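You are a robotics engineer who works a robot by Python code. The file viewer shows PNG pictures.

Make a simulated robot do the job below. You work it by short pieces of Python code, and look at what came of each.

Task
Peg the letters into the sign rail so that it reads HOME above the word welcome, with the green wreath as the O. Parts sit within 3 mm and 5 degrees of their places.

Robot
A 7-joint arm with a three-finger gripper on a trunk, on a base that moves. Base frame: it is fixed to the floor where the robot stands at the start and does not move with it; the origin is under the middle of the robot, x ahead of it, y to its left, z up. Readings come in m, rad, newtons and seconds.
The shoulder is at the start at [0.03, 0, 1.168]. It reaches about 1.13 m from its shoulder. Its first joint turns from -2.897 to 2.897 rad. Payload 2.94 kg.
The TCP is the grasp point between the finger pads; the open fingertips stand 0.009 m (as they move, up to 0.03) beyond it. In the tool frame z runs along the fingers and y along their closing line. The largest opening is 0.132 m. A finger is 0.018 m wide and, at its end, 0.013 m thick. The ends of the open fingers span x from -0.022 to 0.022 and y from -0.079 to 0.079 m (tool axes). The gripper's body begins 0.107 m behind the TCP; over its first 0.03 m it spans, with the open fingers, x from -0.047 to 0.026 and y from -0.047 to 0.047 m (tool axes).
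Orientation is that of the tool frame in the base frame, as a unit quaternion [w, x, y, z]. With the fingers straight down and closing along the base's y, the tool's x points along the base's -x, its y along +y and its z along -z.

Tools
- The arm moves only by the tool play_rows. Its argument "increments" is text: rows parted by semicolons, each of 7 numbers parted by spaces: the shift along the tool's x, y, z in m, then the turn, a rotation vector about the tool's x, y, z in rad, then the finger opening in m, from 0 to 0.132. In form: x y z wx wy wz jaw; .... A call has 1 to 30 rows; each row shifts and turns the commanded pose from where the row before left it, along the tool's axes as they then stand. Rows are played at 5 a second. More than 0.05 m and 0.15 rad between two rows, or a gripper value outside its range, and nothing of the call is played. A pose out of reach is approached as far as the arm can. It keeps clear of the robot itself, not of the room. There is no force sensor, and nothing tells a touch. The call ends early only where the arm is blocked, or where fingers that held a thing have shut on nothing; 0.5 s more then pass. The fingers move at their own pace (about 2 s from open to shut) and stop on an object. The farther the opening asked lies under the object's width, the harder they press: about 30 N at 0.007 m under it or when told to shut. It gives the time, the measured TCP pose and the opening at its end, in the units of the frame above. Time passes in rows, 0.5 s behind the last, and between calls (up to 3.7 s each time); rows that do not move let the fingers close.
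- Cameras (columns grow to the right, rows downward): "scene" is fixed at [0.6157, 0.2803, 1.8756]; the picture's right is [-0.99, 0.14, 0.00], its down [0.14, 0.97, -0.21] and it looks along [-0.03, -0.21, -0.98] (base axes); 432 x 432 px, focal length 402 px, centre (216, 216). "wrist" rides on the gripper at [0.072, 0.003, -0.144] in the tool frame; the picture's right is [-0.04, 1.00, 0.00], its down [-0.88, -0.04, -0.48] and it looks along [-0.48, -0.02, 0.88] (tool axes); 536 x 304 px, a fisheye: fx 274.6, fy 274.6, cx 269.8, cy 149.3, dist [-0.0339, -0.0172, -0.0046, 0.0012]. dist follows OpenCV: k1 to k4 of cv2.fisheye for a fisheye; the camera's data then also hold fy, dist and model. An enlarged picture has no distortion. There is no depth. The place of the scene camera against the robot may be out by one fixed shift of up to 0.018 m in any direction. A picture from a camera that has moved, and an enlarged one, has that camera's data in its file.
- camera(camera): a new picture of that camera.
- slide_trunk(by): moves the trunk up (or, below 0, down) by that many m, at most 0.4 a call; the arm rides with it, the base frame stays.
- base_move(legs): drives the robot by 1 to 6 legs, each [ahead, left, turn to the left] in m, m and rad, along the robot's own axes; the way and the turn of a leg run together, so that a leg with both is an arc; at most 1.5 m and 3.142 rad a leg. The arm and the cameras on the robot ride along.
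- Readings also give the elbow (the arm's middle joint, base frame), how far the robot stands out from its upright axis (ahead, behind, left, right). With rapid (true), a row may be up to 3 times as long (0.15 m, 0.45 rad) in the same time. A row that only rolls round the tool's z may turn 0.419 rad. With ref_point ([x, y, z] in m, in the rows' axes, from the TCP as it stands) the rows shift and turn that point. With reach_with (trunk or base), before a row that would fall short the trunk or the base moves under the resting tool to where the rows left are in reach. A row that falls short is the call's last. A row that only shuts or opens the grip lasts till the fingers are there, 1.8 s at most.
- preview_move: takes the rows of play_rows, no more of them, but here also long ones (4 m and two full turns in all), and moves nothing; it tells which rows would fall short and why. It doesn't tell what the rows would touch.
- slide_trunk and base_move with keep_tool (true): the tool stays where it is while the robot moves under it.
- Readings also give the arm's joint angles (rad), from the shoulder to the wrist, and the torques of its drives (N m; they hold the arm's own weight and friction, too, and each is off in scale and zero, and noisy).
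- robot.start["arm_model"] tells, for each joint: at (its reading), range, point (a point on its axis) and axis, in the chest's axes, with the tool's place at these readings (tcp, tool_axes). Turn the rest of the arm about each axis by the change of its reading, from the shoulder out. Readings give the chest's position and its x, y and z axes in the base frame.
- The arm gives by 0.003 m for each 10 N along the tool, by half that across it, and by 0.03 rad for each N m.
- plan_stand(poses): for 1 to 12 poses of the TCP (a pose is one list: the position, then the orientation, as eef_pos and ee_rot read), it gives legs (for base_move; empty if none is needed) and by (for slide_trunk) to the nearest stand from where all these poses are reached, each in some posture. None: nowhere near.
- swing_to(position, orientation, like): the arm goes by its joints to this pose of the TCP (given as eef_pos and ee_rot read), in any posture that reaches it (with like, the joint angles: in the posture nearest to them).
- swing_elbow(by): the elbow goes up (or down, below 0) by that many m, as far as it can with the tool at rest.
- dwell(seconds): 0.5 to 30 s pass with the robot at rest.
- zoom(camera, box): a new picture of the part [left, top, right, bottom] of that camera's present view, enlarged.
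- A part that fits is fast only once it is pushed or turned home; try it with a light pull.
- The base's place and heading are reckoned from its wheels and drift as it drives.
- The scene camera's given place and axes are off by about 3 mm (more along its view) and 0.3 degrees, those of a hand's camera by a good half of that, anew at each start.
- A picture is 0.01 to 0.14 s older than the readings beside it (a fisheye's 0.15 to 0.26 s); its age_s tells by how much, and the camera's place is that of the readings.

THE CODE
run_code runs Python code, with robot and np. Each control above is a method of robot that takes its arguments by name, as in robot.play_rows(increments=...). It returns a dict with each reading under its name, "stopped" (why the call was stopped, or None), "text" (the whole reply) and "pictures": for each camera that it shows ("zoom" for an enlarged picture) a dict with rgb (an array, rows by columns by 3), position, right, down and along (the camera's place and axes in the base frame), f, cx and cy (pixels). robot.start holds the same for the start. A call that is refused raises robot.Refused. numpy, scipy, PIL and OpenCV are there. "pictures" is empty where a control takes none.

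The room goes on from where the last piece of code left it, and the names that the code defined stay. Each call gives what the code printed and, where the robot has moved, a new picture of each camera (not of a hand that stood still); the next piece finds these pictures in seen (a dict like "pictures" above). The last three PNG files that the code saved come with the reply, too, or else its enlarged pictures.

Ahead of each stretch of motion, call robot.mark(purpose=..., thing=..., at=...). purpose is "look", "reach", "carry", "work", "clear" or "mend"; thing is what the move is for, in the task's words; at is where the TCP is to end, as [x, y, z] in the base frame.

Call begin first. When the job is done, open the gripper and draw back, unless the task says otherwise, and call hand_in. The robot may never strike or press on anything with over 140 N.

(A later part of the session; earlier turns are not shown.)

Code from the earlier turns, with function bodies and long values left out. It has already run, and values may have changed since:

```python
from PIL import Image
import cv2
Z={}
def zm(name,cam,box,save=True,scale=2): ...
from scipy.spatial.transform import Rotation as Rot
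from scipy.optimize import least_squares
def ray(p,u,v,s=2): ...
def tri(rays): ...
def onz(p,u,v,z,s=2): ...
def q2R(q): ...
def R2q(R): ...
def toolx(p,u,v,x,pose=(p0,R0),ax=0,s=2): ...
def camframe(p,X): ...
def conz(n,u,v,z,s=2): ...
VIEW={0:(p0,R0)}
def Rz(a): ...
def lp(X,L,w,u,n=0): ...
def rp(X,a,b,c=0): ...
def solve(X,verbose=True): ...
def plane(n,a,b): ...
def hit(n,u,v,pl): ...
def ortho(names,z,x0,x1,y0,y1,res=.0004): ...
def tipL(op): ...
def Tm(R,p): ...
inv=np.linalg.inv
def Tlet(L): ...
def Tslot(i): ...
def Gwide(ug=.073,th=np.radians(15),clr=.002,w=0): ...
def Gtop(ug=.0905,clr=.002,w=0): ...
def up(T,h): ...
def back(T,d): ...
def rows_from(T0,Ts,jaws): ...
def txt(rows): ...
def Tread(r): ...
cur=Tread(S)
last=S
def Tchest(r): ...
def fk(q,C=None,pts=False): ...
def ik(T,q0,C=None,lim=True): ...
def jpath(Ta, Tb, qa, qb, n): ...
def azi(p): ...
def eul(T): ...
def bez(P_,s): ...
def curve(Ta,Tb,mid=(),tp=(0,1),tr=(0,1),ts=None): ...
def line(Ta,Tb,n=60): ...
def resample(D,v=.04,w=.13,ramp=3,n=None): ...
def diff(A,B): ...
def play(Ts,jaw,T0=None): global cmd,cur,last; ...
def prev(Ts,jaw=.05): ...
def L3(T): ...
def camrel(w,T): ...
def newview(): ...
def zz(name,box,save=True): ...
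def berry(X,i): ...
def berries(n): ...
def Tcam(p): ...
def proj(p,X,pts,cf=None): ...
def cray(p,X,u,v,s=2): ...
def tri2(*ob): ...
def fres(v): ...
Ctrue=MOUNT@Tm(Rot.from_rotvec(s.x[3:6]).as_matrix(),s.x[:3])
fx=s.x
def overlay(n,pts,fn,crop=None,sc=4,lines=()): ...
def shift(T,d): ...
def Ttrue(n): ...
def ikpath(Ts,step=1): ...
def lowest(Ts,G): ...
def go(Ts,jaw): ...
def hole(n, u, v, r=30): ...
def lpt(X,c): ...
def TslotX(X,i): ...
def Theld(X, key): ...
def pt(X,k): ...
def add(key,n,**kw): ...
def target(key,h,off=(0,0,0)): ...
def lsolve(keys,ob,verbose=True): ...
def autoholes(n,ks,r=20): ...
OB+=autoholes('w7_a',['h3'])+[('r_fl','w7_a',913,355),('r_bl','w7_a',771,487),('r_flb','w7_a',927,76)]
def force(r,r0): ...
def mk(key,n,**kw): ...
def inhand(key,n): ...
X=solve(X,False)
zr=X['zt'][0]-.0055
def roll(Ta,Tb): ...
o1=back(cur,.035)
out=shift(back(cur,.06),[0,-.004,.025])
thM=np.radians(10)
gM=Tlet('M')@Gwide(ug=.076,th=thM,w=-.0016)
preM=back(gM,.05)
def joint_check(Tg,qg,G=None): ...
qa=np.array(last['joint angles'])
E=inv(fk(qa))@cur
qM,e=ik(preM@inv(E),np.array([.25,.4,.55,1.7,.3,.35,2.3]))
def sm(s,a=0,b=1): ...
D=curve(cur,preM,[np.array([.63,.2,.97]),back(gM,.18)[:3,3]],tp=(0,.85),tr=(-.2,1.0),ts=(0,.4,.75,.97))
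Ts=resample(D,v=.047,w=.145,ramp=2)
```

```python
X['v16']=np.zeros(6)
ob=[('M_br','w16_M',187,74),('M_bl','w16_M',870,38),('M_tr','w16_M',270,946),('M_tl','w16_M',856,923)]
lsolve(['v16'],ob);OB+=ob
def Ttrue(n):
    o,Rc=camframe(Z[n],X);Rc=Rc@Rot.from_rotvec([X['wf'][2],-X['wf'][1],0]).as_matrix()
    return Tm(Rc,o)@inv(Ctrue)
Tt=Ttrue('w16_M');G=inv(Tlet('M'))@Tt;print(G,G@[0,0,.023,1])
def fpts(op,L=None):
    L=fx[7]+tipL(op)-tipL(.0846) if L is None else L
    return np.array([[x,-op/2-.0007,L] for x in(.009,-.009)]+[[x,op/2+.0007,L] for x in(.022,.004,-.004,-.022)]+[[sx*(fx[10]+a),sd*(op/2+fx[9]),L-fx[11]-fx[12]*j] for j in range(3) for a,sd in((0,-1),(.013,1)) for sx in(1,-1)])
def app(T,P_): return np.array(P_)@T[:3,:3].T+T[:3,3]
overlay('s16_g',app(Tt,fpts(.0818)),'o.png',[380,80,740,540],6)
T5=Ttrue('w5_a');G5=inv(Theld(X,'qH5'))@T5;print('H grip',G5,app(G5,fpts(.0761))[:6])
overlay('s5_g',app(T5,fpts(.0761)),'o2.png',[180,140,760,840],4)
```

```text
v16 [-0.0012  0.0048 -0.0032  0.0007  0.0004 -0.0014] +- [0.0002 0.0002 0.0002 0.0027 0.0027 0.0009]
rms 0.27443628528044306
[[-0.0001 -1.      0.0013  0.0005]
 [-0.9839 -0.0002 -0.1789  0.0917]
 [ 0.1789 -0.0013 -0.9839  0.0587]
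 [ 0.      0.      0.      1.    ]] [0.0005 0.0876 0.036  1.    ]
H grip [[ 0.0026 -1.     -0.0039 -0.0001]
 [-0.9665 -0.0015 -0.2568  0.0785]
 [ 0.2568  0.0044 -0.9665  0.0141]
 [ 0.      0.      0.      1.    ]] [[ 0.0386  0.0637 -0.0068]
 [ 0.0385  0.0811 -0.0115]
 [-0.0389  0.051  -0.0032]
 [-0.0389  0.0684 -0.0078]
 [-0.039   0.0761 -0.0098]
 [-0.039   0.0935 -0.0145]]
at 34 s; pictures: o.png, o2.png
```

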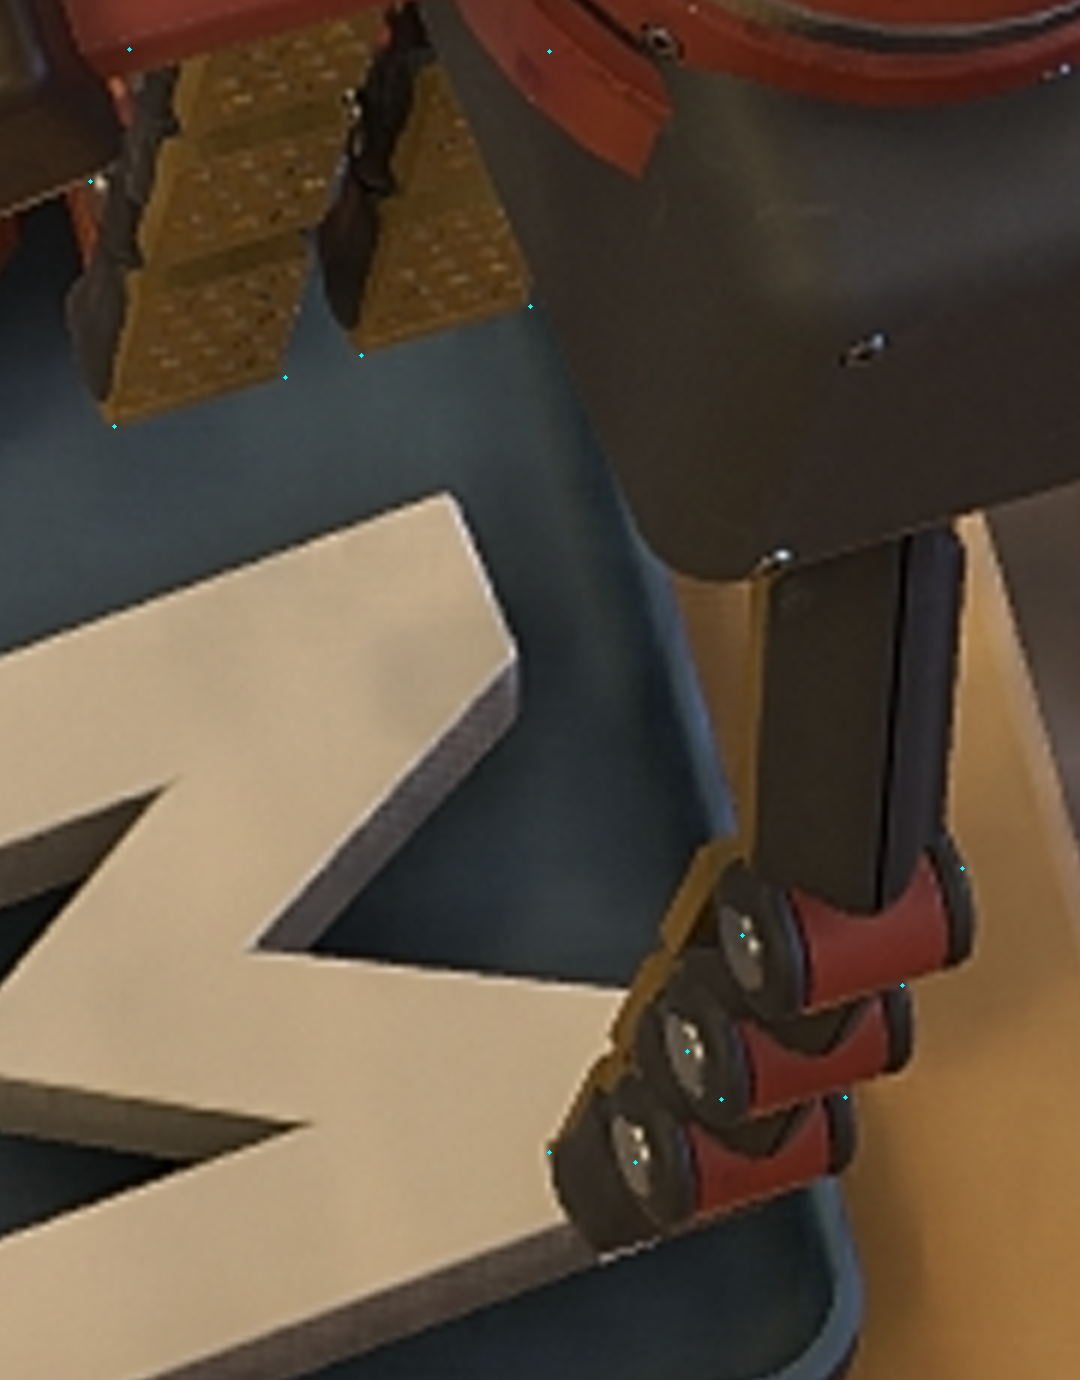

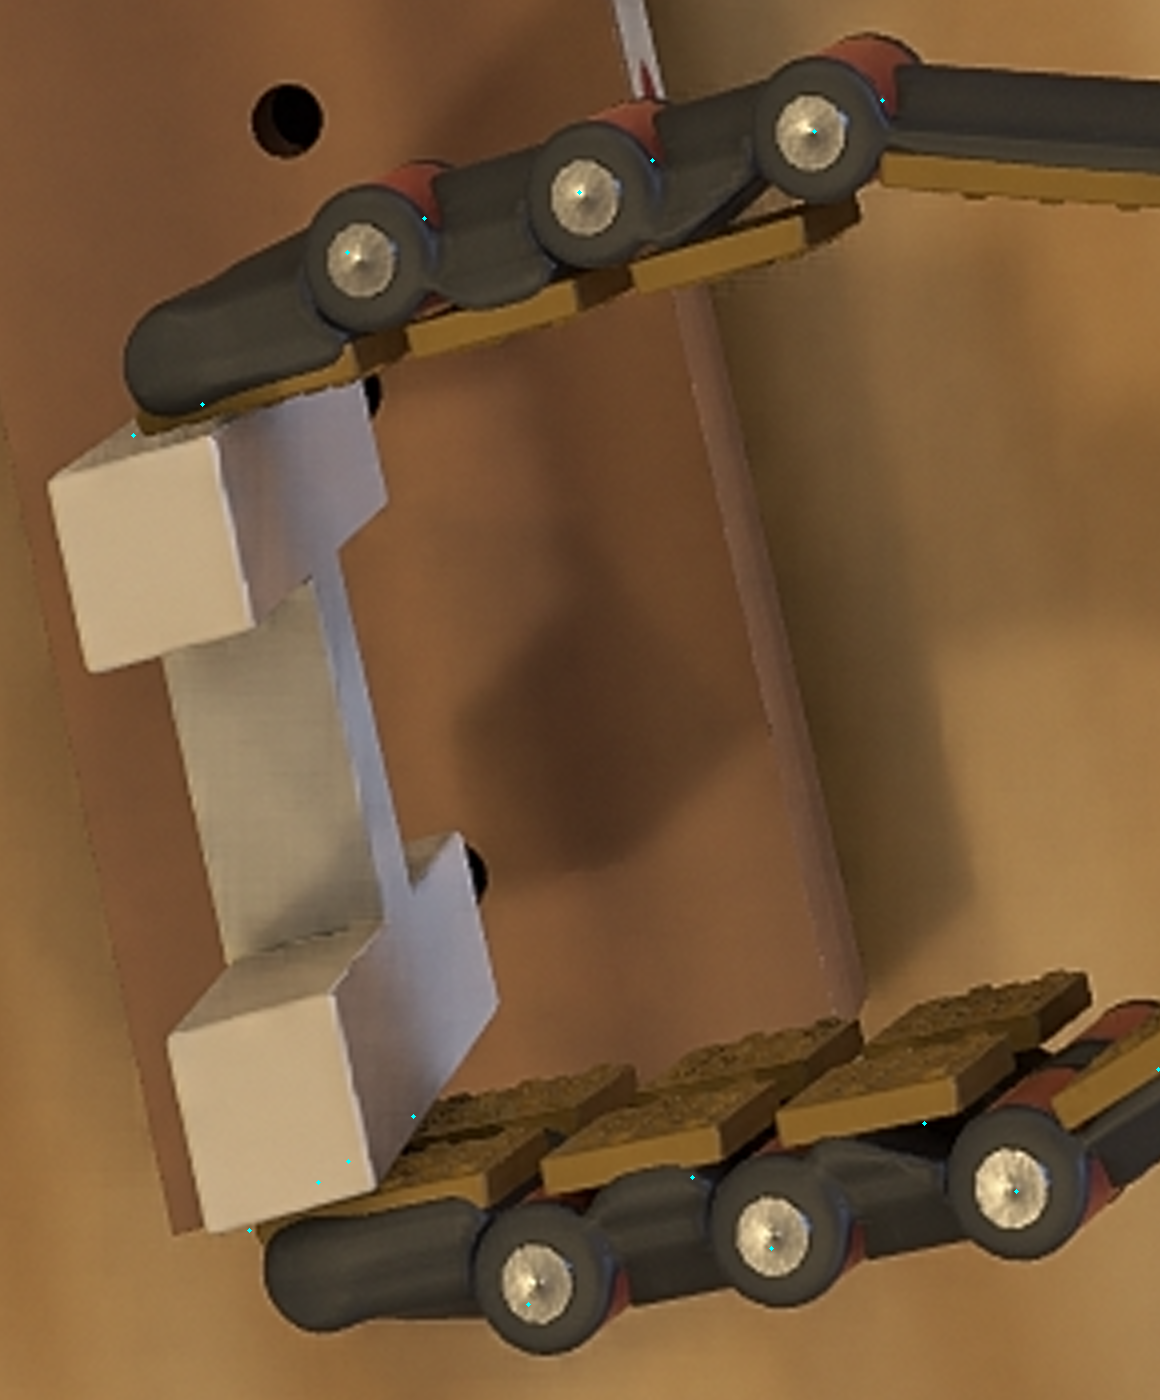

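```python
d=Tlet('M')[:3,:3]@(np.array([-.0012,.0812,.0118])-G[:3,3]);print(d)
T=shift(cur,d);r=go(resample(line(cur,T),v=.014,ramp=2)+[T],.082)
newview();zz('w17_M',[180,0,360,170]);zz('s17_g',[160,125,250,215])
```

```text
[ 0.0106  0.0007 -0.0469]
7 every row is in reach
time: 35.8
eef_pos: [0.5614, -0.1005, 0.7976]
ee_rot: [-0.012, 0.989, 0.114, 0.089]
opening: 0.0818
joint angles: [0.23, 0.354, 0.792, 1.607, 0.36, 0.237, 2.34]
joint torques: [-2.05, -28.3, -20.09, -6.22, 0.17, -0.23, -0.03]
elbow: [0.3189, -0.0716, 1.4326]
joints allow a turn about the tool's z of: [0.873, -5.411]
trunk travel left (down, up): [-0.232, 0.308]
robot x, y, heading: [-0.0008, 0.0009, -0.001]
stands out: [0.627, 0.27, 0.273, 0.27]
chest position: [0.0055, 0.0001, 1.1667]
chest axes: [[1.0, 0.0, -0.0047], [0.0, 1.0, 0.0001], [0.0047, -0.0001, 1.0]]
stopped None | read-cmd mm/deg [ 0.36  0.76 -0.34  0.1   0.13  0.01]
w17_M (536, 536, 3) 688.1 267.1 462.9
s17_g (432, 432, 3) 1931.1 268.8 436.8
at 36 s; pictures: scene, wrist, w17_M.png, s17_g.png
```

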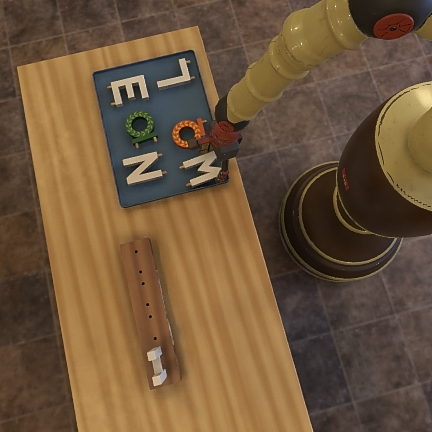

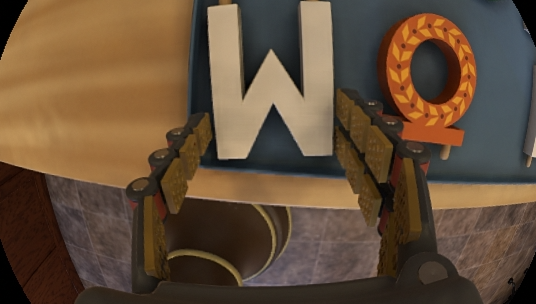

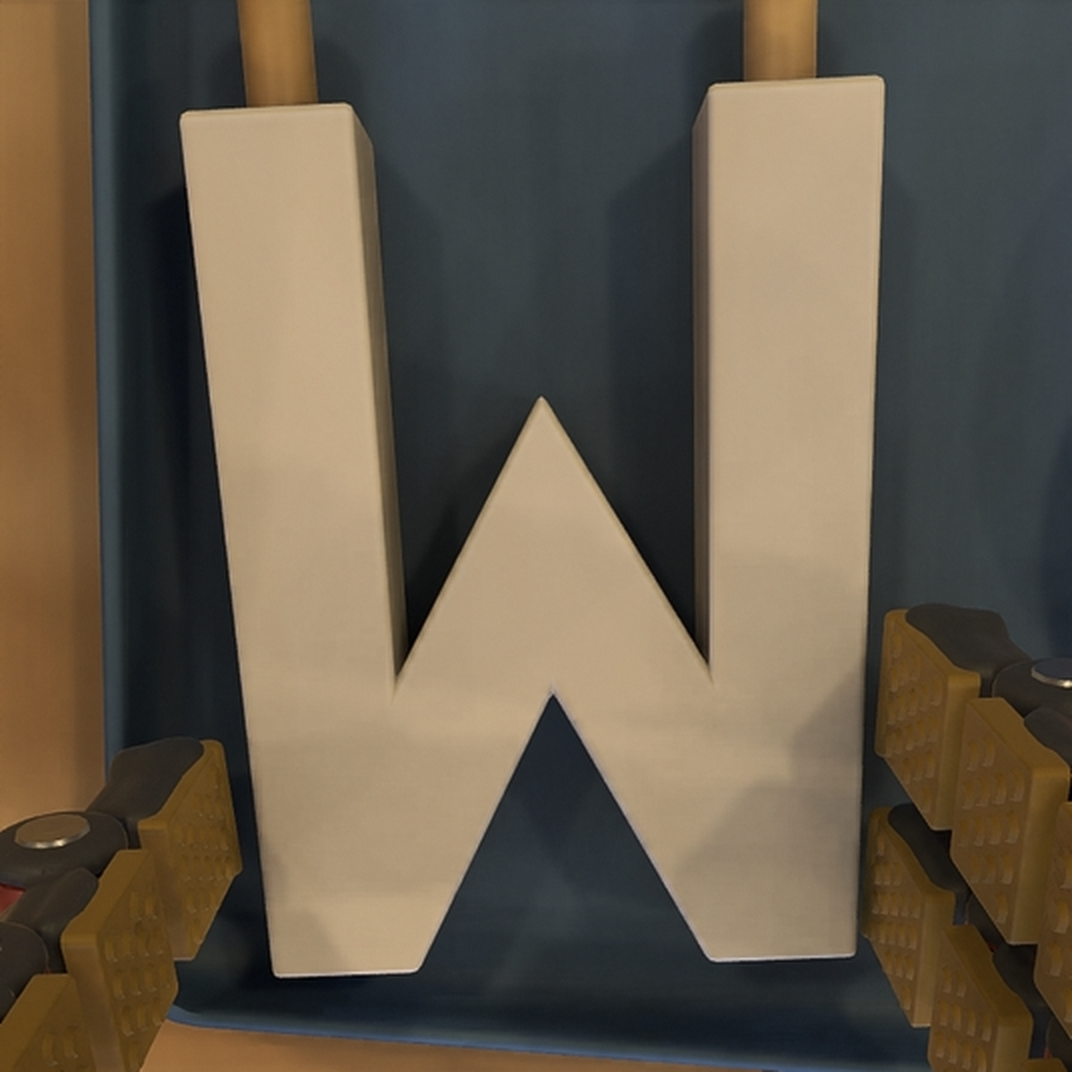

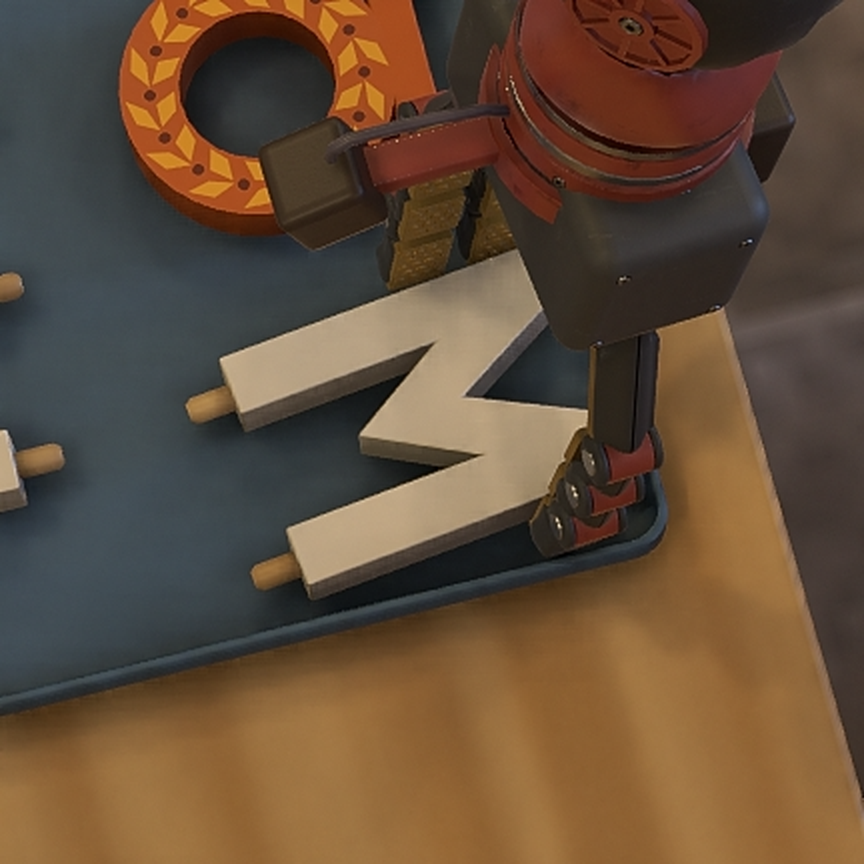

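```python
X['v17']=X['v16'].copy()
ob=[('M_br','w17_M',179,112),('M_bl','w17_M',885,74),('M_tr','w17_M',273,978),('M_tl','w17_M',856,958)]
lsolve(['v17'],ob)
G=inv(Tlet('M'))@Ttrue('w17_M');print(G,app(G,fpts(.076))[:6])
assert .010<G[2,3]<.0138
r=play([cur],.06)
newview();zz('w18_M',[180,0,360,170]);zz('s18_g',[160,125,250,215])
```

```text
v17 [-0.0027  0.005   0.0008  0.0017  0.0014  0.0009] +- [0.0001 0.0001 0.0002 0.0027 0.0027 0.0009]
rms 0.399773529679904
[[ 0.0006 -1.      0.0025  0.0007]
 [-0.9839 -0.001  -0.179   0.0822]
 [ 0.179  -0.0023 -0.9839  0.0151]
 [ 0.      0.      0.      1.    ]] [[ 0.0395  0.0691 -0.0067]
 [ 0.0395  0.0868 -0.01  ]
 [-0.0379  0.0562 -0.0046]
 [-0.0379  0.0739 -0.0078]
 [-0.0379  0.0818 -0.0092]
 [-0.038   0.0995 -0.0125]]
Traceback (most recent call last):
  File "code46", line 6, in <module>
    assert .010<G[2,3]<.0138
           ^^^^^^^^^^^^^^^^^
AssertionError
at 36 s; pictures: none, as the robot has not moved
```

```python
T=shift(cur,Tlet('M')[:3,:3]@np.array([-.0005,-.0015,-.0022]))
r=play([T,T],[.082,.06])
newview();zz('w18_M',[180,0,360,170]);zz('s18_g',[160,125,250,215]);zz('s18_r1',[100,230,190,320],False);zz('s18_r2',[115,305,205,395])
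```

```text
time: 36.9
eef_pos: [0.5634, -0.1024, 0.7955]
ee_rot: [-0.012, 0.989, 0.113, 0.089]
opening: 0.076
joint angles: [0.23, 0.361, 0.792, 1.6, 0.361, 0.237, 2.337]
joint torques: [-1.53, -28.39, -20.0, -6.57, 0.12, -0.09, -0.06]
elbow: [0.3232, -0.0684, 1.4282]
joints allow a turn about the tool's z of: [0.873, -5.411]
trunk travel left (down, up): [-0.232, 0.308]
robot x, y, heading: [-0.0008, 0.0009, -0.001]
stands out: [0.629, 0.27, 0.273, 0.27]
chest position: [0.0054, 0.0001, 1.1667]
chest axes: [[1.0, 0.0, -0.0046], [0.0, 1.0, 0.0001], [0.0046, -0.0001, 1.0]]
stopped None | read-cmd mm/deg [ 0.43 -1.75  0.1   0.01  0.   -0.11]
w18_M (536, 536, 3) 688.1 267.1 462.9
s18_g (432, 432, 3) 1931.1 268.8 436.8
s18_r1 (432, 432, 3) 1931.1 556.8 -67.2
s18_r2 (432, 432, 3) 1931.1 484.8 -427.2
at 37 s; pictures: scene, wrist, w18_M.png, s18_g.png, s18_r2.png
```

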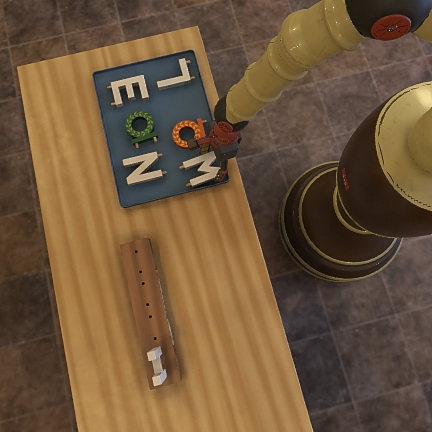

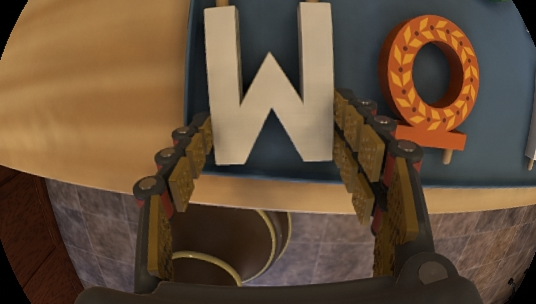

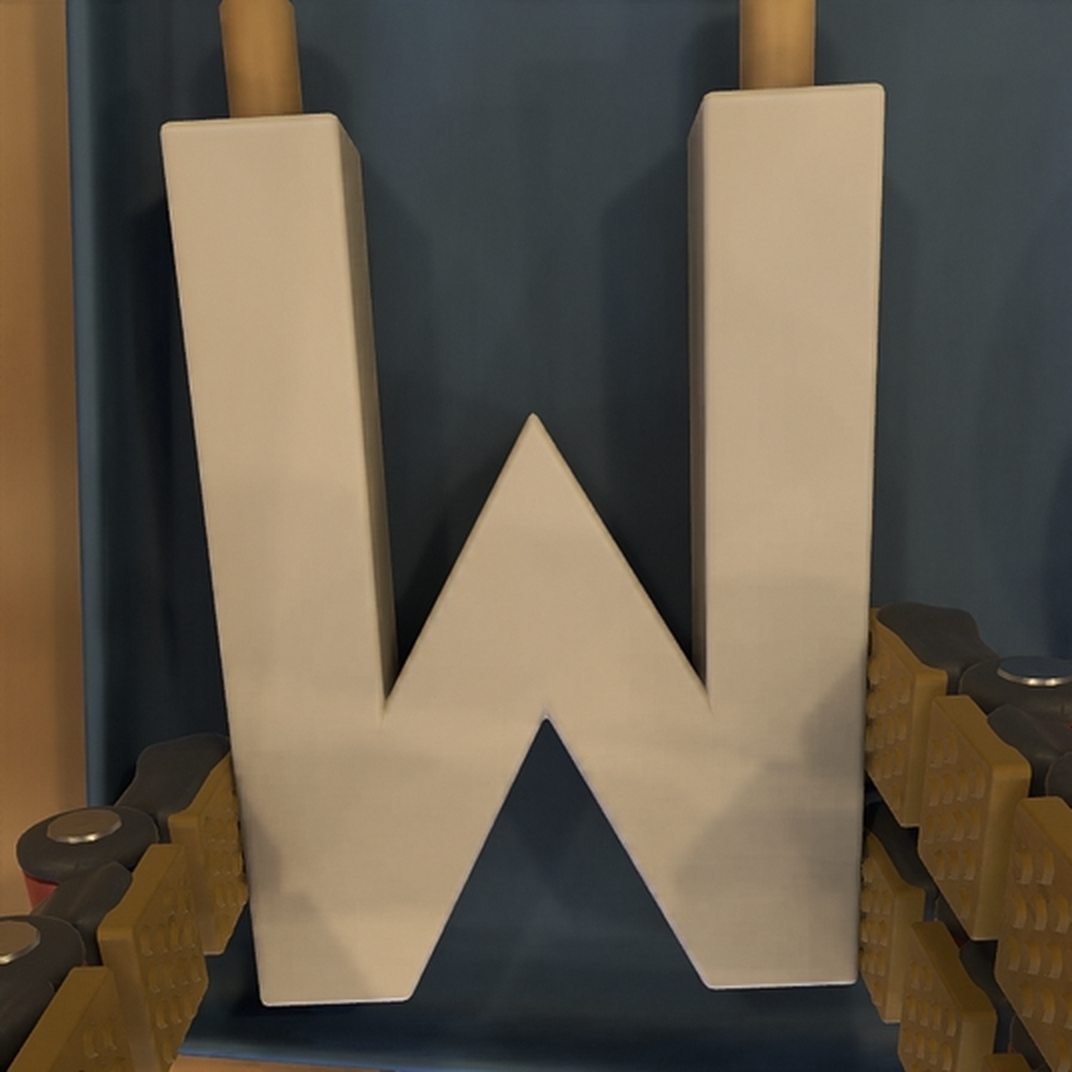

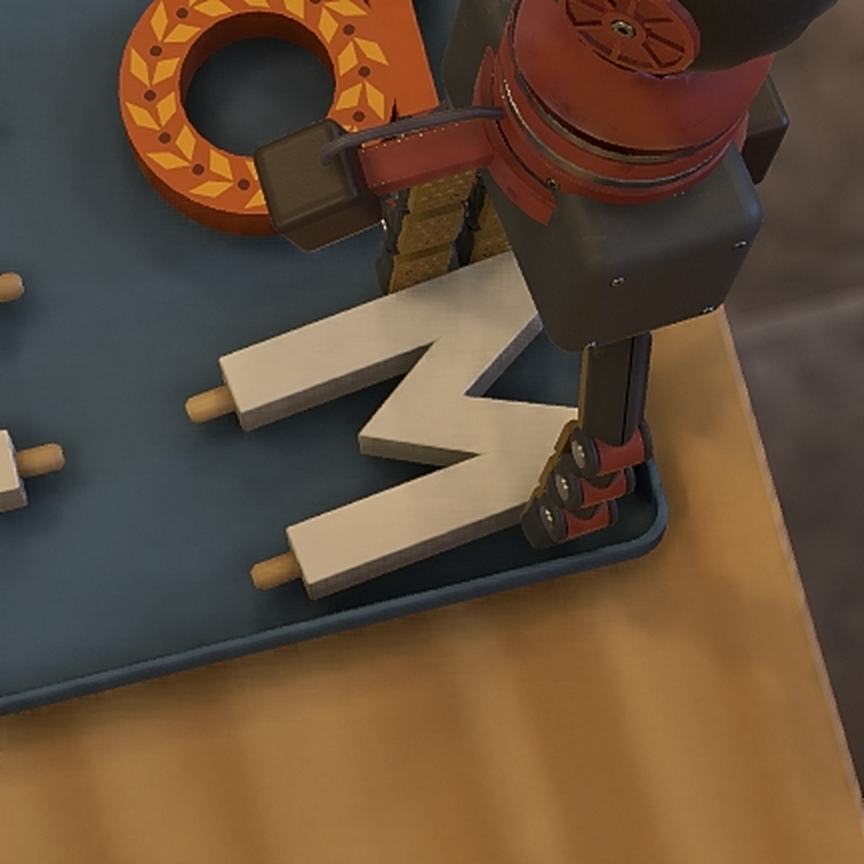

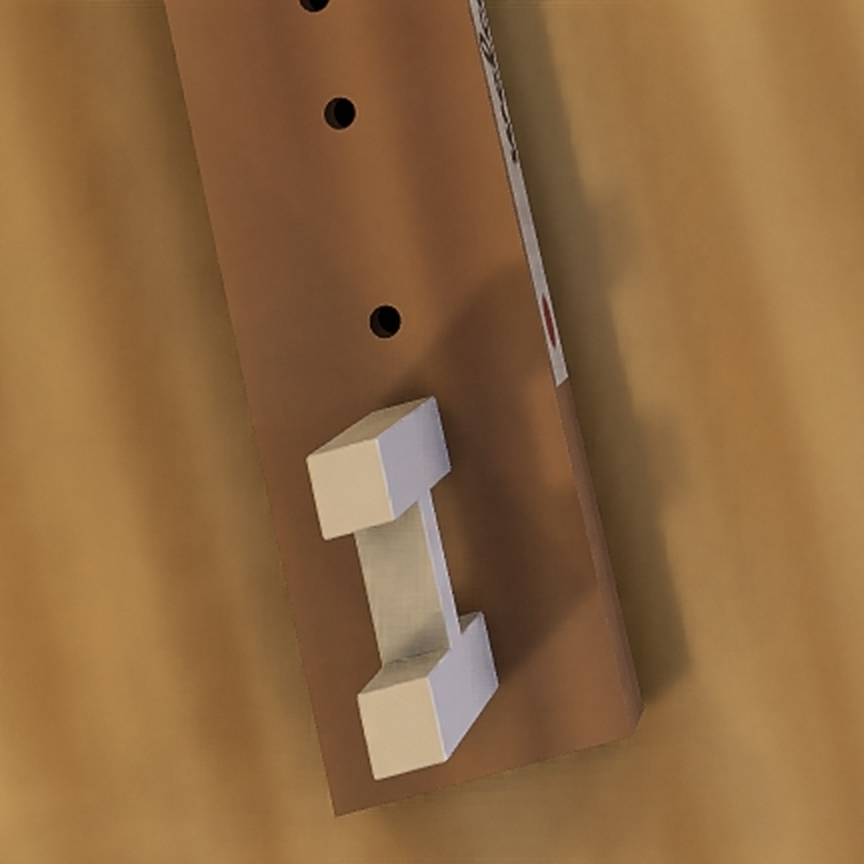

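```python
X['v18']=X['v17'].copy()
ob=[('M_br','w18_M',160,123),('M_bl','w18_M',885,82),('M_tr','w18_M',261,1007),('M_tl','w18_M',858,985)]
lsolve(['v18'],ob)
def Tcorr(n):
    p=Z[n];T=Tcam(p);k=X['v%d'%p['view']];dR=Rot.from_rotvec(k[3:]).as_matrix();t=VIEW[p['view']][0]
    return Tm(dR@T[:3,:3],t+dR@(T[:3,3]-t)+k[:3])
def railfit(ob):
    z=X['rail'][2]
    def res(v):
        Y=dict(X);Y['rail']=np.array([v[0],v[1],z,v[2]]);return np.concatenate([proj(Z[n],Y,pt(Y,k))[0]-[(u+.5)/2,(vv+.5)/2] for k,n,u,vv in ob])
    s=least_squares(res,X['rail'][[0,1,3]],x_scale=.01);new=np.array([s.x[0],s.x[1],z,s.x[2]]);print('rail moved',(new-X['rail'])*1e3,'rms',s.fun.std());X['rail']=new
rail0=X['rail'].copy()
railfit(autoholes('s18_r1',['h5','h6','h7','h8'],16)+autoholes('s18_r2',['h3','h4'],16))
GM=inv(Tlet('M'))@Tcorr('w18_M');print(GM)
hov=up(TslotX(X,2)@GM,.028)
D=curve(cur,hov,[up(cur,.10)[:3,3],shift(cur,[.01,0,.19])[:3,3],shift(hov,[-.02,-.02,.13])[:3,3]],tp=(.2,.9),tr=(.15,.97),ts=(.1,.33,.66,.95))
Ts=resample(D,v=.045,w=.145,ramp=3);Ts.append(Ts[-1]);print(np.c_[ikpath(Ts),lowest(Ts,GM),[T[:3,3] for T in Ts]]);prev(Ts,.06)
```

```text
v18 [-0.0014  0.0066 -0.0028  0.0015  0.0005 -0.0027] +- [0.0001 0.0001 0.0002 0.0027 0.0026 0.0009]
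rms 0.3070696068723104
h5 s18_r1 [ 0.7014 -0.1766]
h6 s18_r1 [ 0.4298 -0.2351]
h7 s18_r1 [ 0.1938 -0.0835]
h8 s18_r1 [-0.2494 -0.2388]
h3 s18_r2 [ 1.0959 -0.1499]
h4 s18_r2 [ 0.8235 -0.2028]
rail moved [-0.2016 -0.0343  0.      1.4423] rms 0.05318169818057414
[[-0.0027 -1.      0.0038  0.002 ]
 [-0.9836  0.0019 -0.1802  0.0801]
 [ 0.1802 -0.0042 -0.9836  0.0122]
 [ 0.      0.      0.      1.    ]]
[[ 0.2299  0.3444  0.7771  1.617   0.341   0.2506  2.3576  0.      0.7762  0.5635 -0.1024  0.8066]
 [ 0.2285  0.3112  0.7498  1.6453  0.3037  0.2811  2.3963  0.      0.7984  0.5642 -0.1017  0.8287]
 [ 0.2091  0.2683  0.7061  1.6785  0.2014  0.3272  2.5019  0.      0.8297  0.5679 -0.0969  0.8614]
 [ 0.1668  0.2237  0.6818  1.6994  0.0679  0.349   2.54    0.      0.8555  0.5753 -0.0859  0.8901]
 [ 0.1398  0.186   0.683   1.7219  0.0192  0.3166  2.4776  0.      0.8696  0.5815 -0.0763  0.9052]
 [ 0.12    0.1521  0.6903  1.7443  0.0076  0.2684  2.3749  0.      0.8785  0.5875 -0.0668  0.9165]
 [ 0.1026  0.1212  0.7014  1.765   0.013   0.2121  2.2546  0.      0.8854  0.5934 -0.0572  0.9258]
 [ 0.0852  0.0925  0.7166  1.7826  0.0235  0.151   2.1296  0.      0.8912  0.5995 -0.0473  0.9338]
 [ 0.0675  0.061   0.7436  1.7913  0.0491  0.0886  1.99    0.      0.8963  0.6057 -0.0372  0.9408]
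 [ 0.0496 -0.015   0.8489  1.7468  0.1111  0.0452  1.8141  0.0001  0.9011  0.612  -0.0267  0.947 ]
 [ 0.0315  0.0281  0.7704  1.8213 -0.1092 -0.0539  1.9203  0.0001  0.9031  0.6185 -0.016   0.9526]
 [ 0.0136  0.0055  0.8044  1.8192 -0.0614 -0.123   1.758   0.      0.9025  0.6252 -0.0048  0.9576]
 [-0.0049 -0.0064  0.829   1.8204 -0.0432 -0.1969  1.6254  0.      0.9007  0.6321  0.0067  0.962 ]
 [-0.0237 -0.0126  0.8522  1.8191 -0.0348 -0.273   1.5022  0.      0.898   0.6392  0.0187  0.966 ]
 [-0.0428 -0.0138  0.8754  1.8139 -0.03   -0.3504  1.3822  0.      0.8947  0.6466  0.0311  0.9695]
 [-0.0621 -0.0099  0.8989  1.8043 -0.0267 -0.4285  1.2632  0.      0.8909  0.6543  0.044   0.9724]
 [-0.0819 -0.001   0.9225  1.7897 -0.0243 -0.5069  1.1444  0.      0.8869  0.6622  0.0574  0.9749]
 [-0.102   0.0133  0.946   1.7697 -0.0224 -0.5848  1.0254  0.      0.8829  0.6705  0.0713  0.9768]
 [-0.1225  0.0333  0.9689  1.7439 -0.0206 -0.6618  0.9058  0.      0.8791  0.6791  0.086   0.978 ]
 [-0.1468  0.0594  0.9906  1.7121 -0.0075 -0.7373  0.7778  0.      0.8756  0.6882  0.1014  0.9786]
 [-0.1773  0.0931  1.0096  1.674   0.0233 -0.8111  0.6384  0.      0.8725  0.6979  0.1178  0.9782]
 [-0.2139  0.1359  1.0243  1.629   0.0689 -0.8824  0.4913  0.      0.8697  0.7083  0.1353  0.9766]
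 [-0.2562  0.1898  1.0328  1.5759  0.1273 -0.9496  0.3382  0.      0.8671  0.7197  0.1544  0.9733]
 [-0.3041  0.2584  1.032   1.5125  0.198  -1.0092  0.1793  0.      0.8636  0.7325  0.1757  0.9672]
 [-0.3572  0.3492  1.0165  1.4337  0.2802 -1.0512  0.0119  0.      0.8557  0.7478  0.2008  0.9548]
 [-0.3929  0.4381  0.9933  1.3605  0.332  -1.0541 -0.099   0.      0.8391  0.7614  0.2222  0.9348]
 [-0.4013  0.4975  0.9864  1.3125  0.332  -1.0585 -0.1121  0.      0.821   0.7681  0.2317  0.9161]
 [-0.403   0.5265  0.9855  1.2902  0.3303 -1.0639 -0.1098  0.      0.8104  0.7702  0.2342  0.9055]
 [-0.403   0.5265  0.9855  1.2902  0.3303 -1.0639 -0.1098  0.      0.8104  0.7702  0.2342  0.9055]]
29 rows: would fall short: row 15 (row 15: joint 3 at its end (1 is at the shoulder); short by 0.005 m and 0.052 rad; another posture of the arm reaches the last pose; with reach_with the robot looks for a place from which the rows are in reach)
at 37 s; pictures: scene, wrist
```

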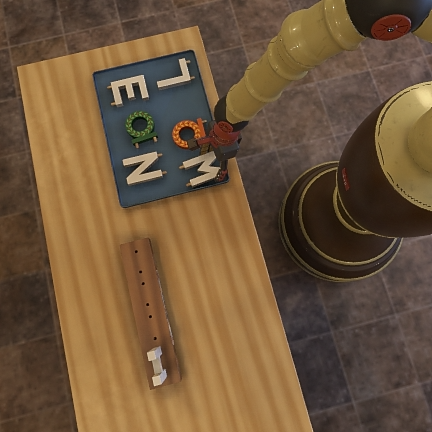

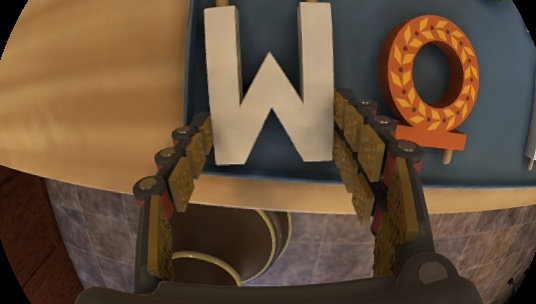

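```python
def jcheck(Ta,Tb,qa0,qb0,G=None):
    qn=np.array(last['joint angles']);E=inv(fk(qn))@cur
    qa,_=ik(Ta@inv(E),qa0);qb,e=ik(Tb@inv(E),qb0);print(qa,qb,e)
    for s_ in np.linspace(0,1,11):
        T=fk(qa+(qb-qa)*s_)@E
        print(round(s_,1),T[:3,3],'tip',(T@[0,0,.03,1])[:3],'cam',(T@[.072,0,-.144,1])[:3], *([] if G is None else [lowest([T],G),(T@inv(G)@[0,-.015,-.009,1])[:3]]))
    return qb
lift=up(cur,.10);hov=up(TslotX(X,2)@GM,.05)
qb=jcheck(lift,hov,np.array(last['joint angles']),np.array([-.4,.55,.85,1.38,.33,-1.05,-.11]),GM)
```

```text
[0.2302 0.2006 0.6936 1.7011 0.2208 0.3886 2.4837] [-0.403   0.535   0.8688  1.4075  0.3287 -1.0725 -0.1064] 6.972061063149807e-07
0.0 [ 0.5634 -0.1024  0.8955] tip [ 0.5686 -0.1011  0.866 ] cam [ 0.6074 -0.0928  1.0501] [0.8651] [ 0.6565 -0.0827  0.8742]
0.1 [ 0.6051 -0.0819  0.8854] tip [ 0.6136 -0.0817  0.8567] cam [ 0.6238 -0.0465  1.0414] [0.8484] [ 0.691  -0.038   0.8715]
0.2 [ 0.6439 -0.0573  0.879 ] tip [ 0.6556 -0.0579  0.8514] cam [ 0.632  -0.0009  1.0294] [0.8362] [0.7159 0.0073 0.867 ]
0.3 [ 0.6789 -0.0289  0.876 ] tip [ 0.6939 -0.0299  0.8501] cam [0.6339 0.0419 1.0135] [0.8297] [0.7329 0.0507 0.86  ]
0.4 [0.7094 0.003  0.8763] tip [0.7274 0.0018 0.8523] cam [0.6315 0.0804 0.994 ] [0.8175] [0.7445 0.0903 0.8506]
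0.5 [0.7349 0.0379 0.8794] tip [0.7557 0.0368 0.8578] cam [0.6272 0.1137 0.9719] [0.8044] [0.7531 0.1251 0.8398]
0.6 [0.7547 0.075  0.8851] tip [0.778  0.0744 0.8663] cam [0.6227 0.1419 0.9487] [0.7949] [0.7607 0.1548 0.8293]
0.7 [0.7684 0.114  0.8932] tip [0.7939 0.1141 0.8774] cam [0.6195 0.1654 0.9263] [0.7913] [0.7685 0.1799 0.8213]
0.8 [0.7757 0.154  0.9031] tip [0.803  0.1549 0.8906] cam [0.6178 0.185  0.9068] [0.7957] [0.7768 0.2013 0.8179]
0.9 [0.7763 0.1943 0.9147] tip [0.8049 0.1963 0.9057] cam [0.6172 0.202  0.8918] [0.8093] [0.7849 0.2205 0.8212]
1.0 [0.7702 0.2342 0.9275] tip [0.7995 0.2374 0.9221] cam [0.6165 0.2177 0.8827] [0.8324] [0.791  0.2386 0.8324]
at 37 s; pictures: none, as the robot has not moved
```

```python
def ik5(p,b,j5,j7,qq):
    # joints that put the TCP at p with the tool's pitch b, for given wrist rolls
    def full(v): return np.array([v[0],v[1],v[2],v[3],j5,v[4],j7])
    v0=qq[[0,1,2,3,5]]
    def f(v):
        F=fk(full(v));return np.r_[F[:3,3]-p,.3*(eul(F)[0]-b),.002*(v-v0)]
    return full(least_squares(f,v0).x)
def wcurve(Tb,mid,tp,tr,ts,qb0,off=0.,n=50):
    qa=np.array(last['joint angles']);Wc=cur@inv(fk(qa));Wi=inv(Wc)
    qb,e=ik(Wi@Tb,qb0);Fa,Fb=fk(qa),fk(qb);ba,bb=eul(Fa)[0],eul(Fb)[0]
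    CP=[Fa[:3,3],*app(Wi,mid),Fb[:3,3]];out=[];qq=qa;Q=[]
    for s_ in np.linspace(0,1,n+1):
        a,b=sm(s_,*ts[:2]),sm(s_,*ts[2:])
        qq=ik5(bez(CP,s_),ba+(bb-ba)*sm(s_,*tp),qa[4]*(1-a)+off*(a-b)+qb[4]*b,qa[6]+(qb[6]-qa[6])*sm(s_,*tr)+qa[4]*(a-sm(s_,*tr))*np.cos(qa[5])-qb[4]*(b-sm(s_,*tr))*np.cos(qb[5]),qq)
        out.append(Wc@fk(qq));Q.append(qq)
    return out,np.array(Q)
hov=up(TslotX(X,2)@GM,.028)
mid=[up(cur,.10)[:3,3],shift(cur,[.01,0,.19])[:3,3],shift(hov,[-.02,-.02,.13])[:3,3]]
def pv(Ts,jaw=.06): return robot.preview_move(increments=txt(rows_from(cur,Ts,[jaw]*30)))['text'][:110]
for off in(-.3,-.15,-.05,0,.05,.15,.3):
    D,Q=wcurve(hov,mid,(.2,.9),(.15,.97),(.08,.33,.66,.95),qb,off)
    Ts=resample(D,v=.045,w=.145,ramp=3);print(off,len(Ts),pv(Ts[:30]))
```

```text
-0.3 29 every row is in reach
-0.15 28 every row is in reach
-0.05 28 every row is in reach
0 28 every row is in reach
0.05 28 every row is in reach
0.15 28 every row is in reach
0.3 29 every row is in reach
at 37 s; pictures: scene, wrist
```

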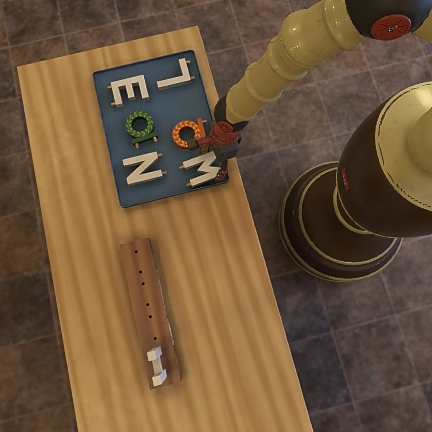

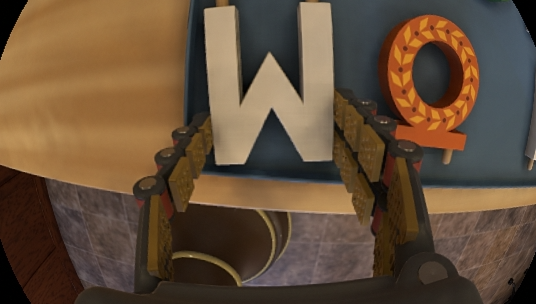

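```python
D,Q=wcurve(hov,mid,(.2,.9),(.15,.97),(.08,.33,.66,.95),qb,0)
Ts=resample(D,v=.045,w=.145,ramp=3);Ts.append(Ts[-1]);lo=lowest(Ts,GM);print(lo,diff(Ts[-1],hov));assert lo[3:].min()>.808
robot.mark(purpose='carry',thing='letter M',at=L3(TslotX(X,2)@GM))
r=go(Ts,.06)
newview();zz('w19_M',[180,0,360,170],False);zz('w19_a',[130,0,410,100]);zz('w19_p',[185,0,350,14]);zz('s19_g',[105,245,185,325])
```

```text
[0.7761 0.7976 0.8307 0.8534 0.8671 0.8767 0.8841 0.8901 0.8955 0.9004 0.9019 0.9015 0.8999 0.8975 0.8943 0.8906 0.8868 0.8829 0.8792 0.8757 0.8726
 0.8698 0.867  0.8633 0.8552 0.8383 0.8203 0.8098 0.8098] [-0.   -0.    0.    0.76  0.09  0.12]
29 every row is in reach
time: 44.2
eef_pos: [0.7718, 0.2342, 0.9034]
ee_rot: [0.637, -0.038, 0.768, 0.041]
opening: 0.076
joint angles: [-0.403, 0.344, 1.368, 0.953, 0.356, -0.937, -0.147]
joint torques: [-1.75, -30.38, -23.57, -9.34, -0.17, -2.3, 0.12]
elbow: [0.2977, 0.1123, 1.306]
joints allow a turn about the tool's z of: [3.142, -2.793]
trunk travel left (down, up): [-0.232, 0.308]
robot x, y, heading: [-0.0008, 0.0009, -0.001]
stands out: [0.806, 0.27, 0.291, 0.27]
chest position: [0.0052, 0.0035, 1.1664]
chest axes: [[1.0, 0.0, -0.0049], [0.0, 1.0, -0.0026], [0.0049, 0.0026, 1.0]]
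stopped None | read-cmd mm/deg [ 1.62 -0.02 -2.12 -0.07  0.21  0.07]
w19_M (536, 536, 3) 688.1 267.1 462.9
w19_a (536, 536, 3) 407.6 267.4 447.8
w19_p (536, 536, 3) 757.5 276.0 716.7
s19_g (432, 432, 3) 2172.5 599.4 -156.6
at 44 s; pictures: scene, wrist, w19_a.png, w19_p.png, s19_g.png
```

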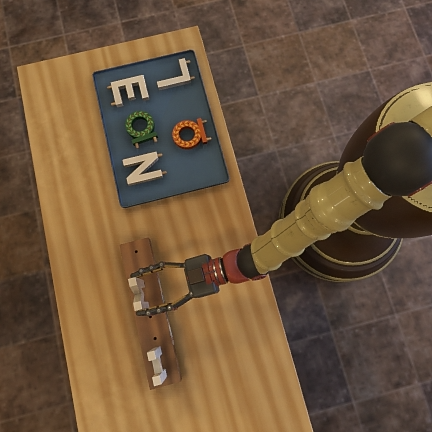

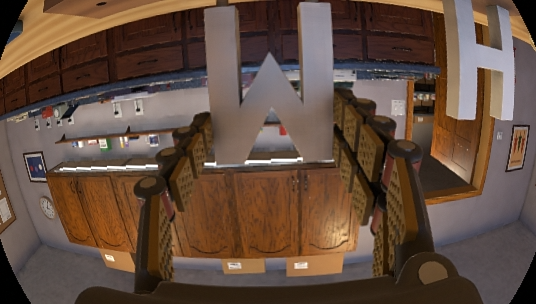

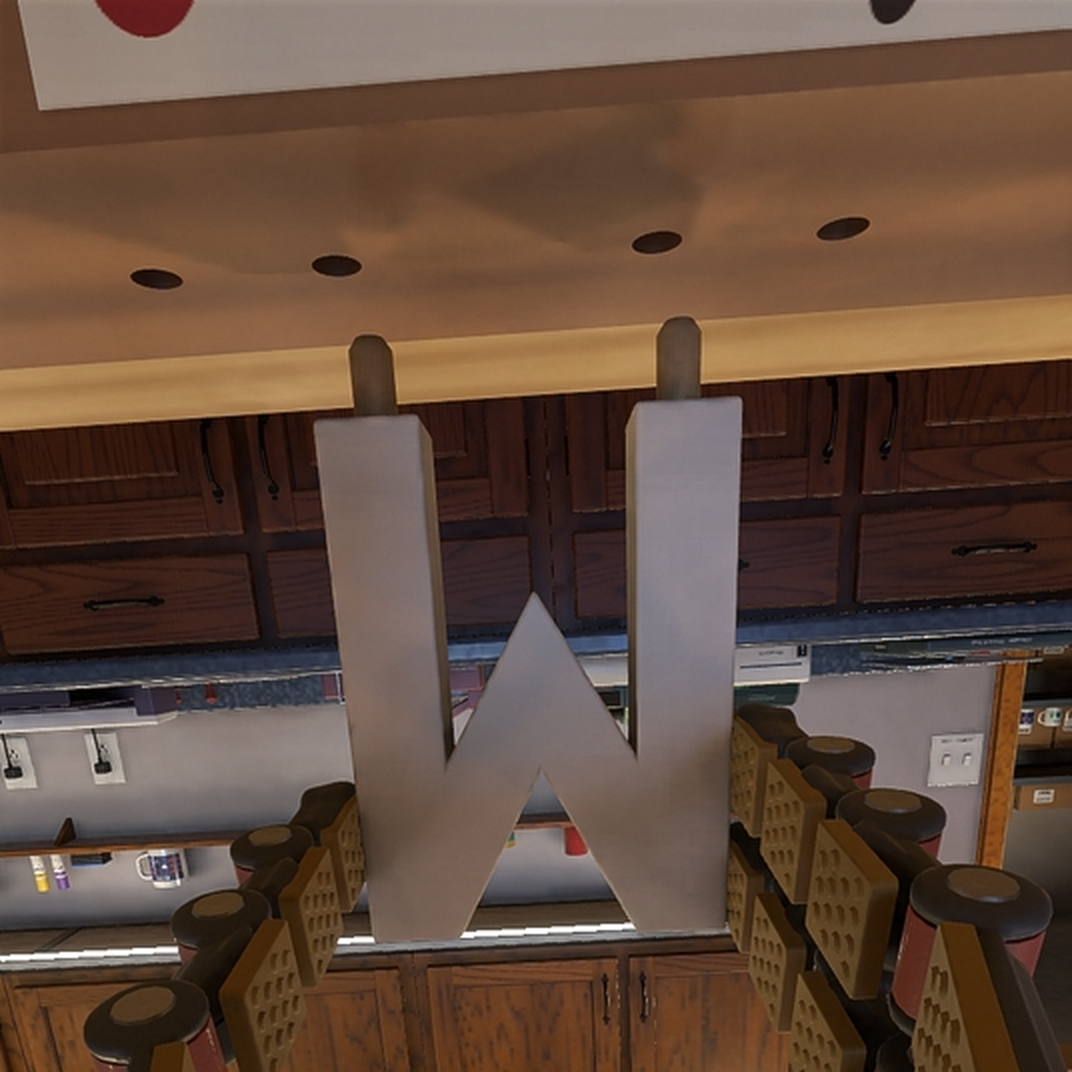

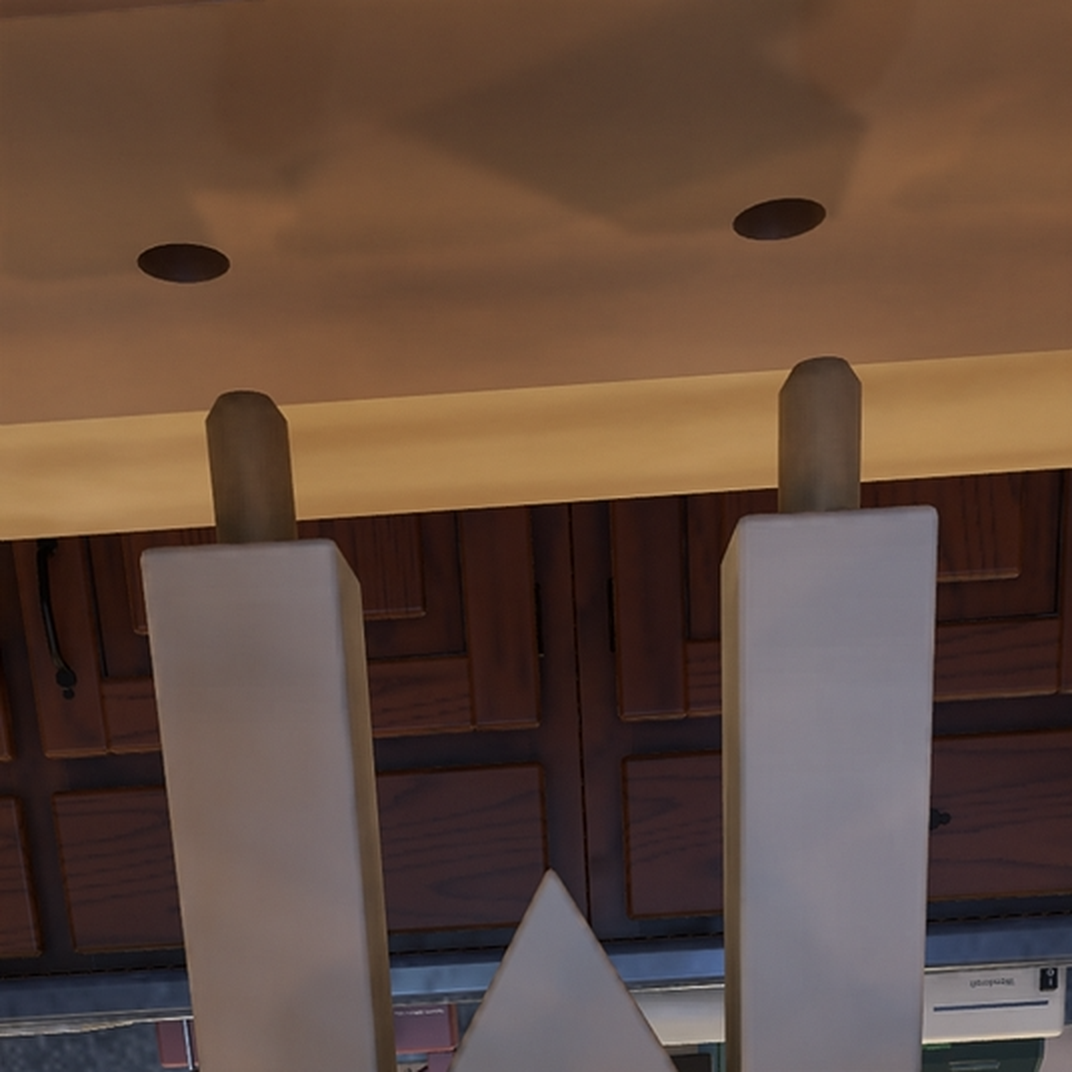

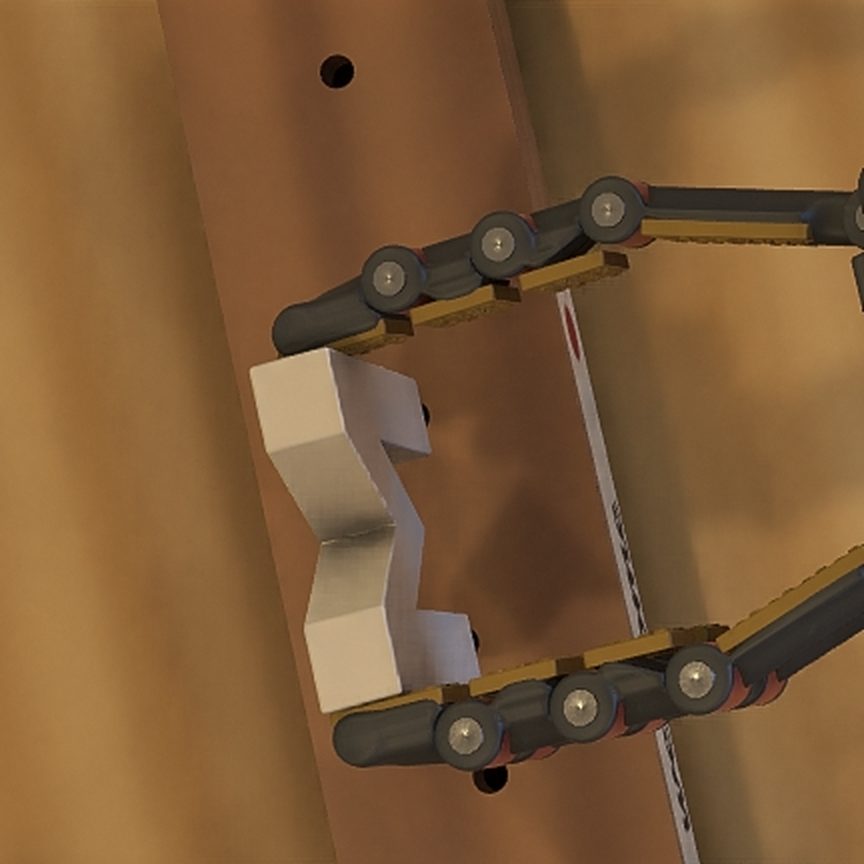

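```python
X['v19']=np.zeros(6);X['qM19']=np.array([0,.028,0,0,0,0.])
ob=[(k,'w19_a',*hole('w19_a',u,v,20)) for k,u,v in(('h4',843,228),('h5',657,242),('h6',336,265),('h7',156,279))]+[('h5','w19_p',779.5,218.5),('h6','w19_p',184,262.5)];print(ob)
Mp=dict(br=(140,550),bl=(938,504),pr=(247,421),pl=(820.5,388))
Mm=dict(br=(160,123),bl=(885,82),tr=(261,1007),tl=(858,985))
ob+=mk('qM19','w19_p',**Mp)+mk('qM19','w19_M',**Mm)
ob+=mk('qM19','s19_g',tr=(328,347),tr_=(249,369),tl=(402,692),tl_=(322,714),br=(415,379))
lsolve(['v19','qM19'],ob)
a=np.concatenate([Z['w18_M']['rgb'],Z['w19_M']['rgb']],1);a=cv2.resize(a,None,fx=2,fy=2)
for u,v in Mm.values():
    for o in(0,1072): cv2.circle(a,(u+o,v),2,(0,255,255),-1)
Image.fromarray(a).save('o.png')
```

```text
[('h4', 'w19_a', np.float64(842.644351770559), np.float64(228.3718905472637)), ('h5', 'w19_a', np.float64(656.4904323692667), np.float64(241.8908121530821)), ('h6', 'w19_a', np.float64(336.0021609538003), np.float64(265.4638599105812)), ('h7', 'w19_a', np.float64(156.166823014384), np.float64(278.82879924953096)), ('h5', 'w19_p', 779.5, 218.5), ('h6', 'w19_p', 184, 262.5)]
v19 [ 0.0031  0.0013 -0.0003  0.0028 -0.0002  0.0028] +- [0.0002 0.0001 0.0001 0.0009 0.002  0.0023]
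qM19 [-0.004   0.0254 -0.0016 -0.0101  0.0059 -0.0143] +- [0.0001 0.0001 0.0002 0.002  0.0024 0.0009]
rms 0.5590721747270473
at 44 s; pictures: none, as the robot has not moved
```

```python
T=target('qM19',.018);print(diff(T,cur))
Ts=resample(line(cur,T),v=.006,ramp=1);r=play(Ts+[T],.06);free=last
newview();zz('w20_M',[180,0,360,170],False);zz('w20_a',[130,0,410,100],False);zz('w20_p',[185,0,350,14]);zz('s20_g',[105,245,185,325])
```

```text
[-2.32 -2.8  -7.54 -0.75 -0.67 -0.34]
time: 45.2
eef_pos: [0.7697, 0.2301, 0.8959]
ee_rot: [0.644, -0.04, 0.764, 0.032]
opening: 0.076
joint angles: [-0.405, 0.365, 1.375, 0.942, 0.367, -0.97, -0.161]
joint torques: [-1.79, -31.18, -22.43, -9.39, -0.35, -2.11, 0.12]
elbow: [0.2989, 0.1153, 1.2982]
joints allow a turn about the tool's z of: [3.142, -2.793]
trunk travel left (down, up): [-0.232, 0.308]
robot x, y, heading: [-0.0008, 0.0009, -0.001]
stands out: [0.803, 0.27, 0.288, 0.27]
chest position: [0.0053, 0.0035, 1.1664]
chest axes: [[1.0, 0.0, -0.005], [0.0, 1.0, -0.0027], [0.005, 0.0027, 1.0]]
stopped None | read-cmd mm/deg [ 0.22 -1.3   0.04 -0.14 -0.29 -0.15]
w20_M (536, 536, 3) 688.1 267.1 462.9
w20_a (536, 536, 3) 407.6 267.4 447.8
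w20_p (536, 536, 3) 757.5 276.0 716.7
s20_g (432, 432, 3) 2172.5 599.4 -156.6
at 45 s; pictures: scene, wrist, w20_p.png, s20_g.png
```

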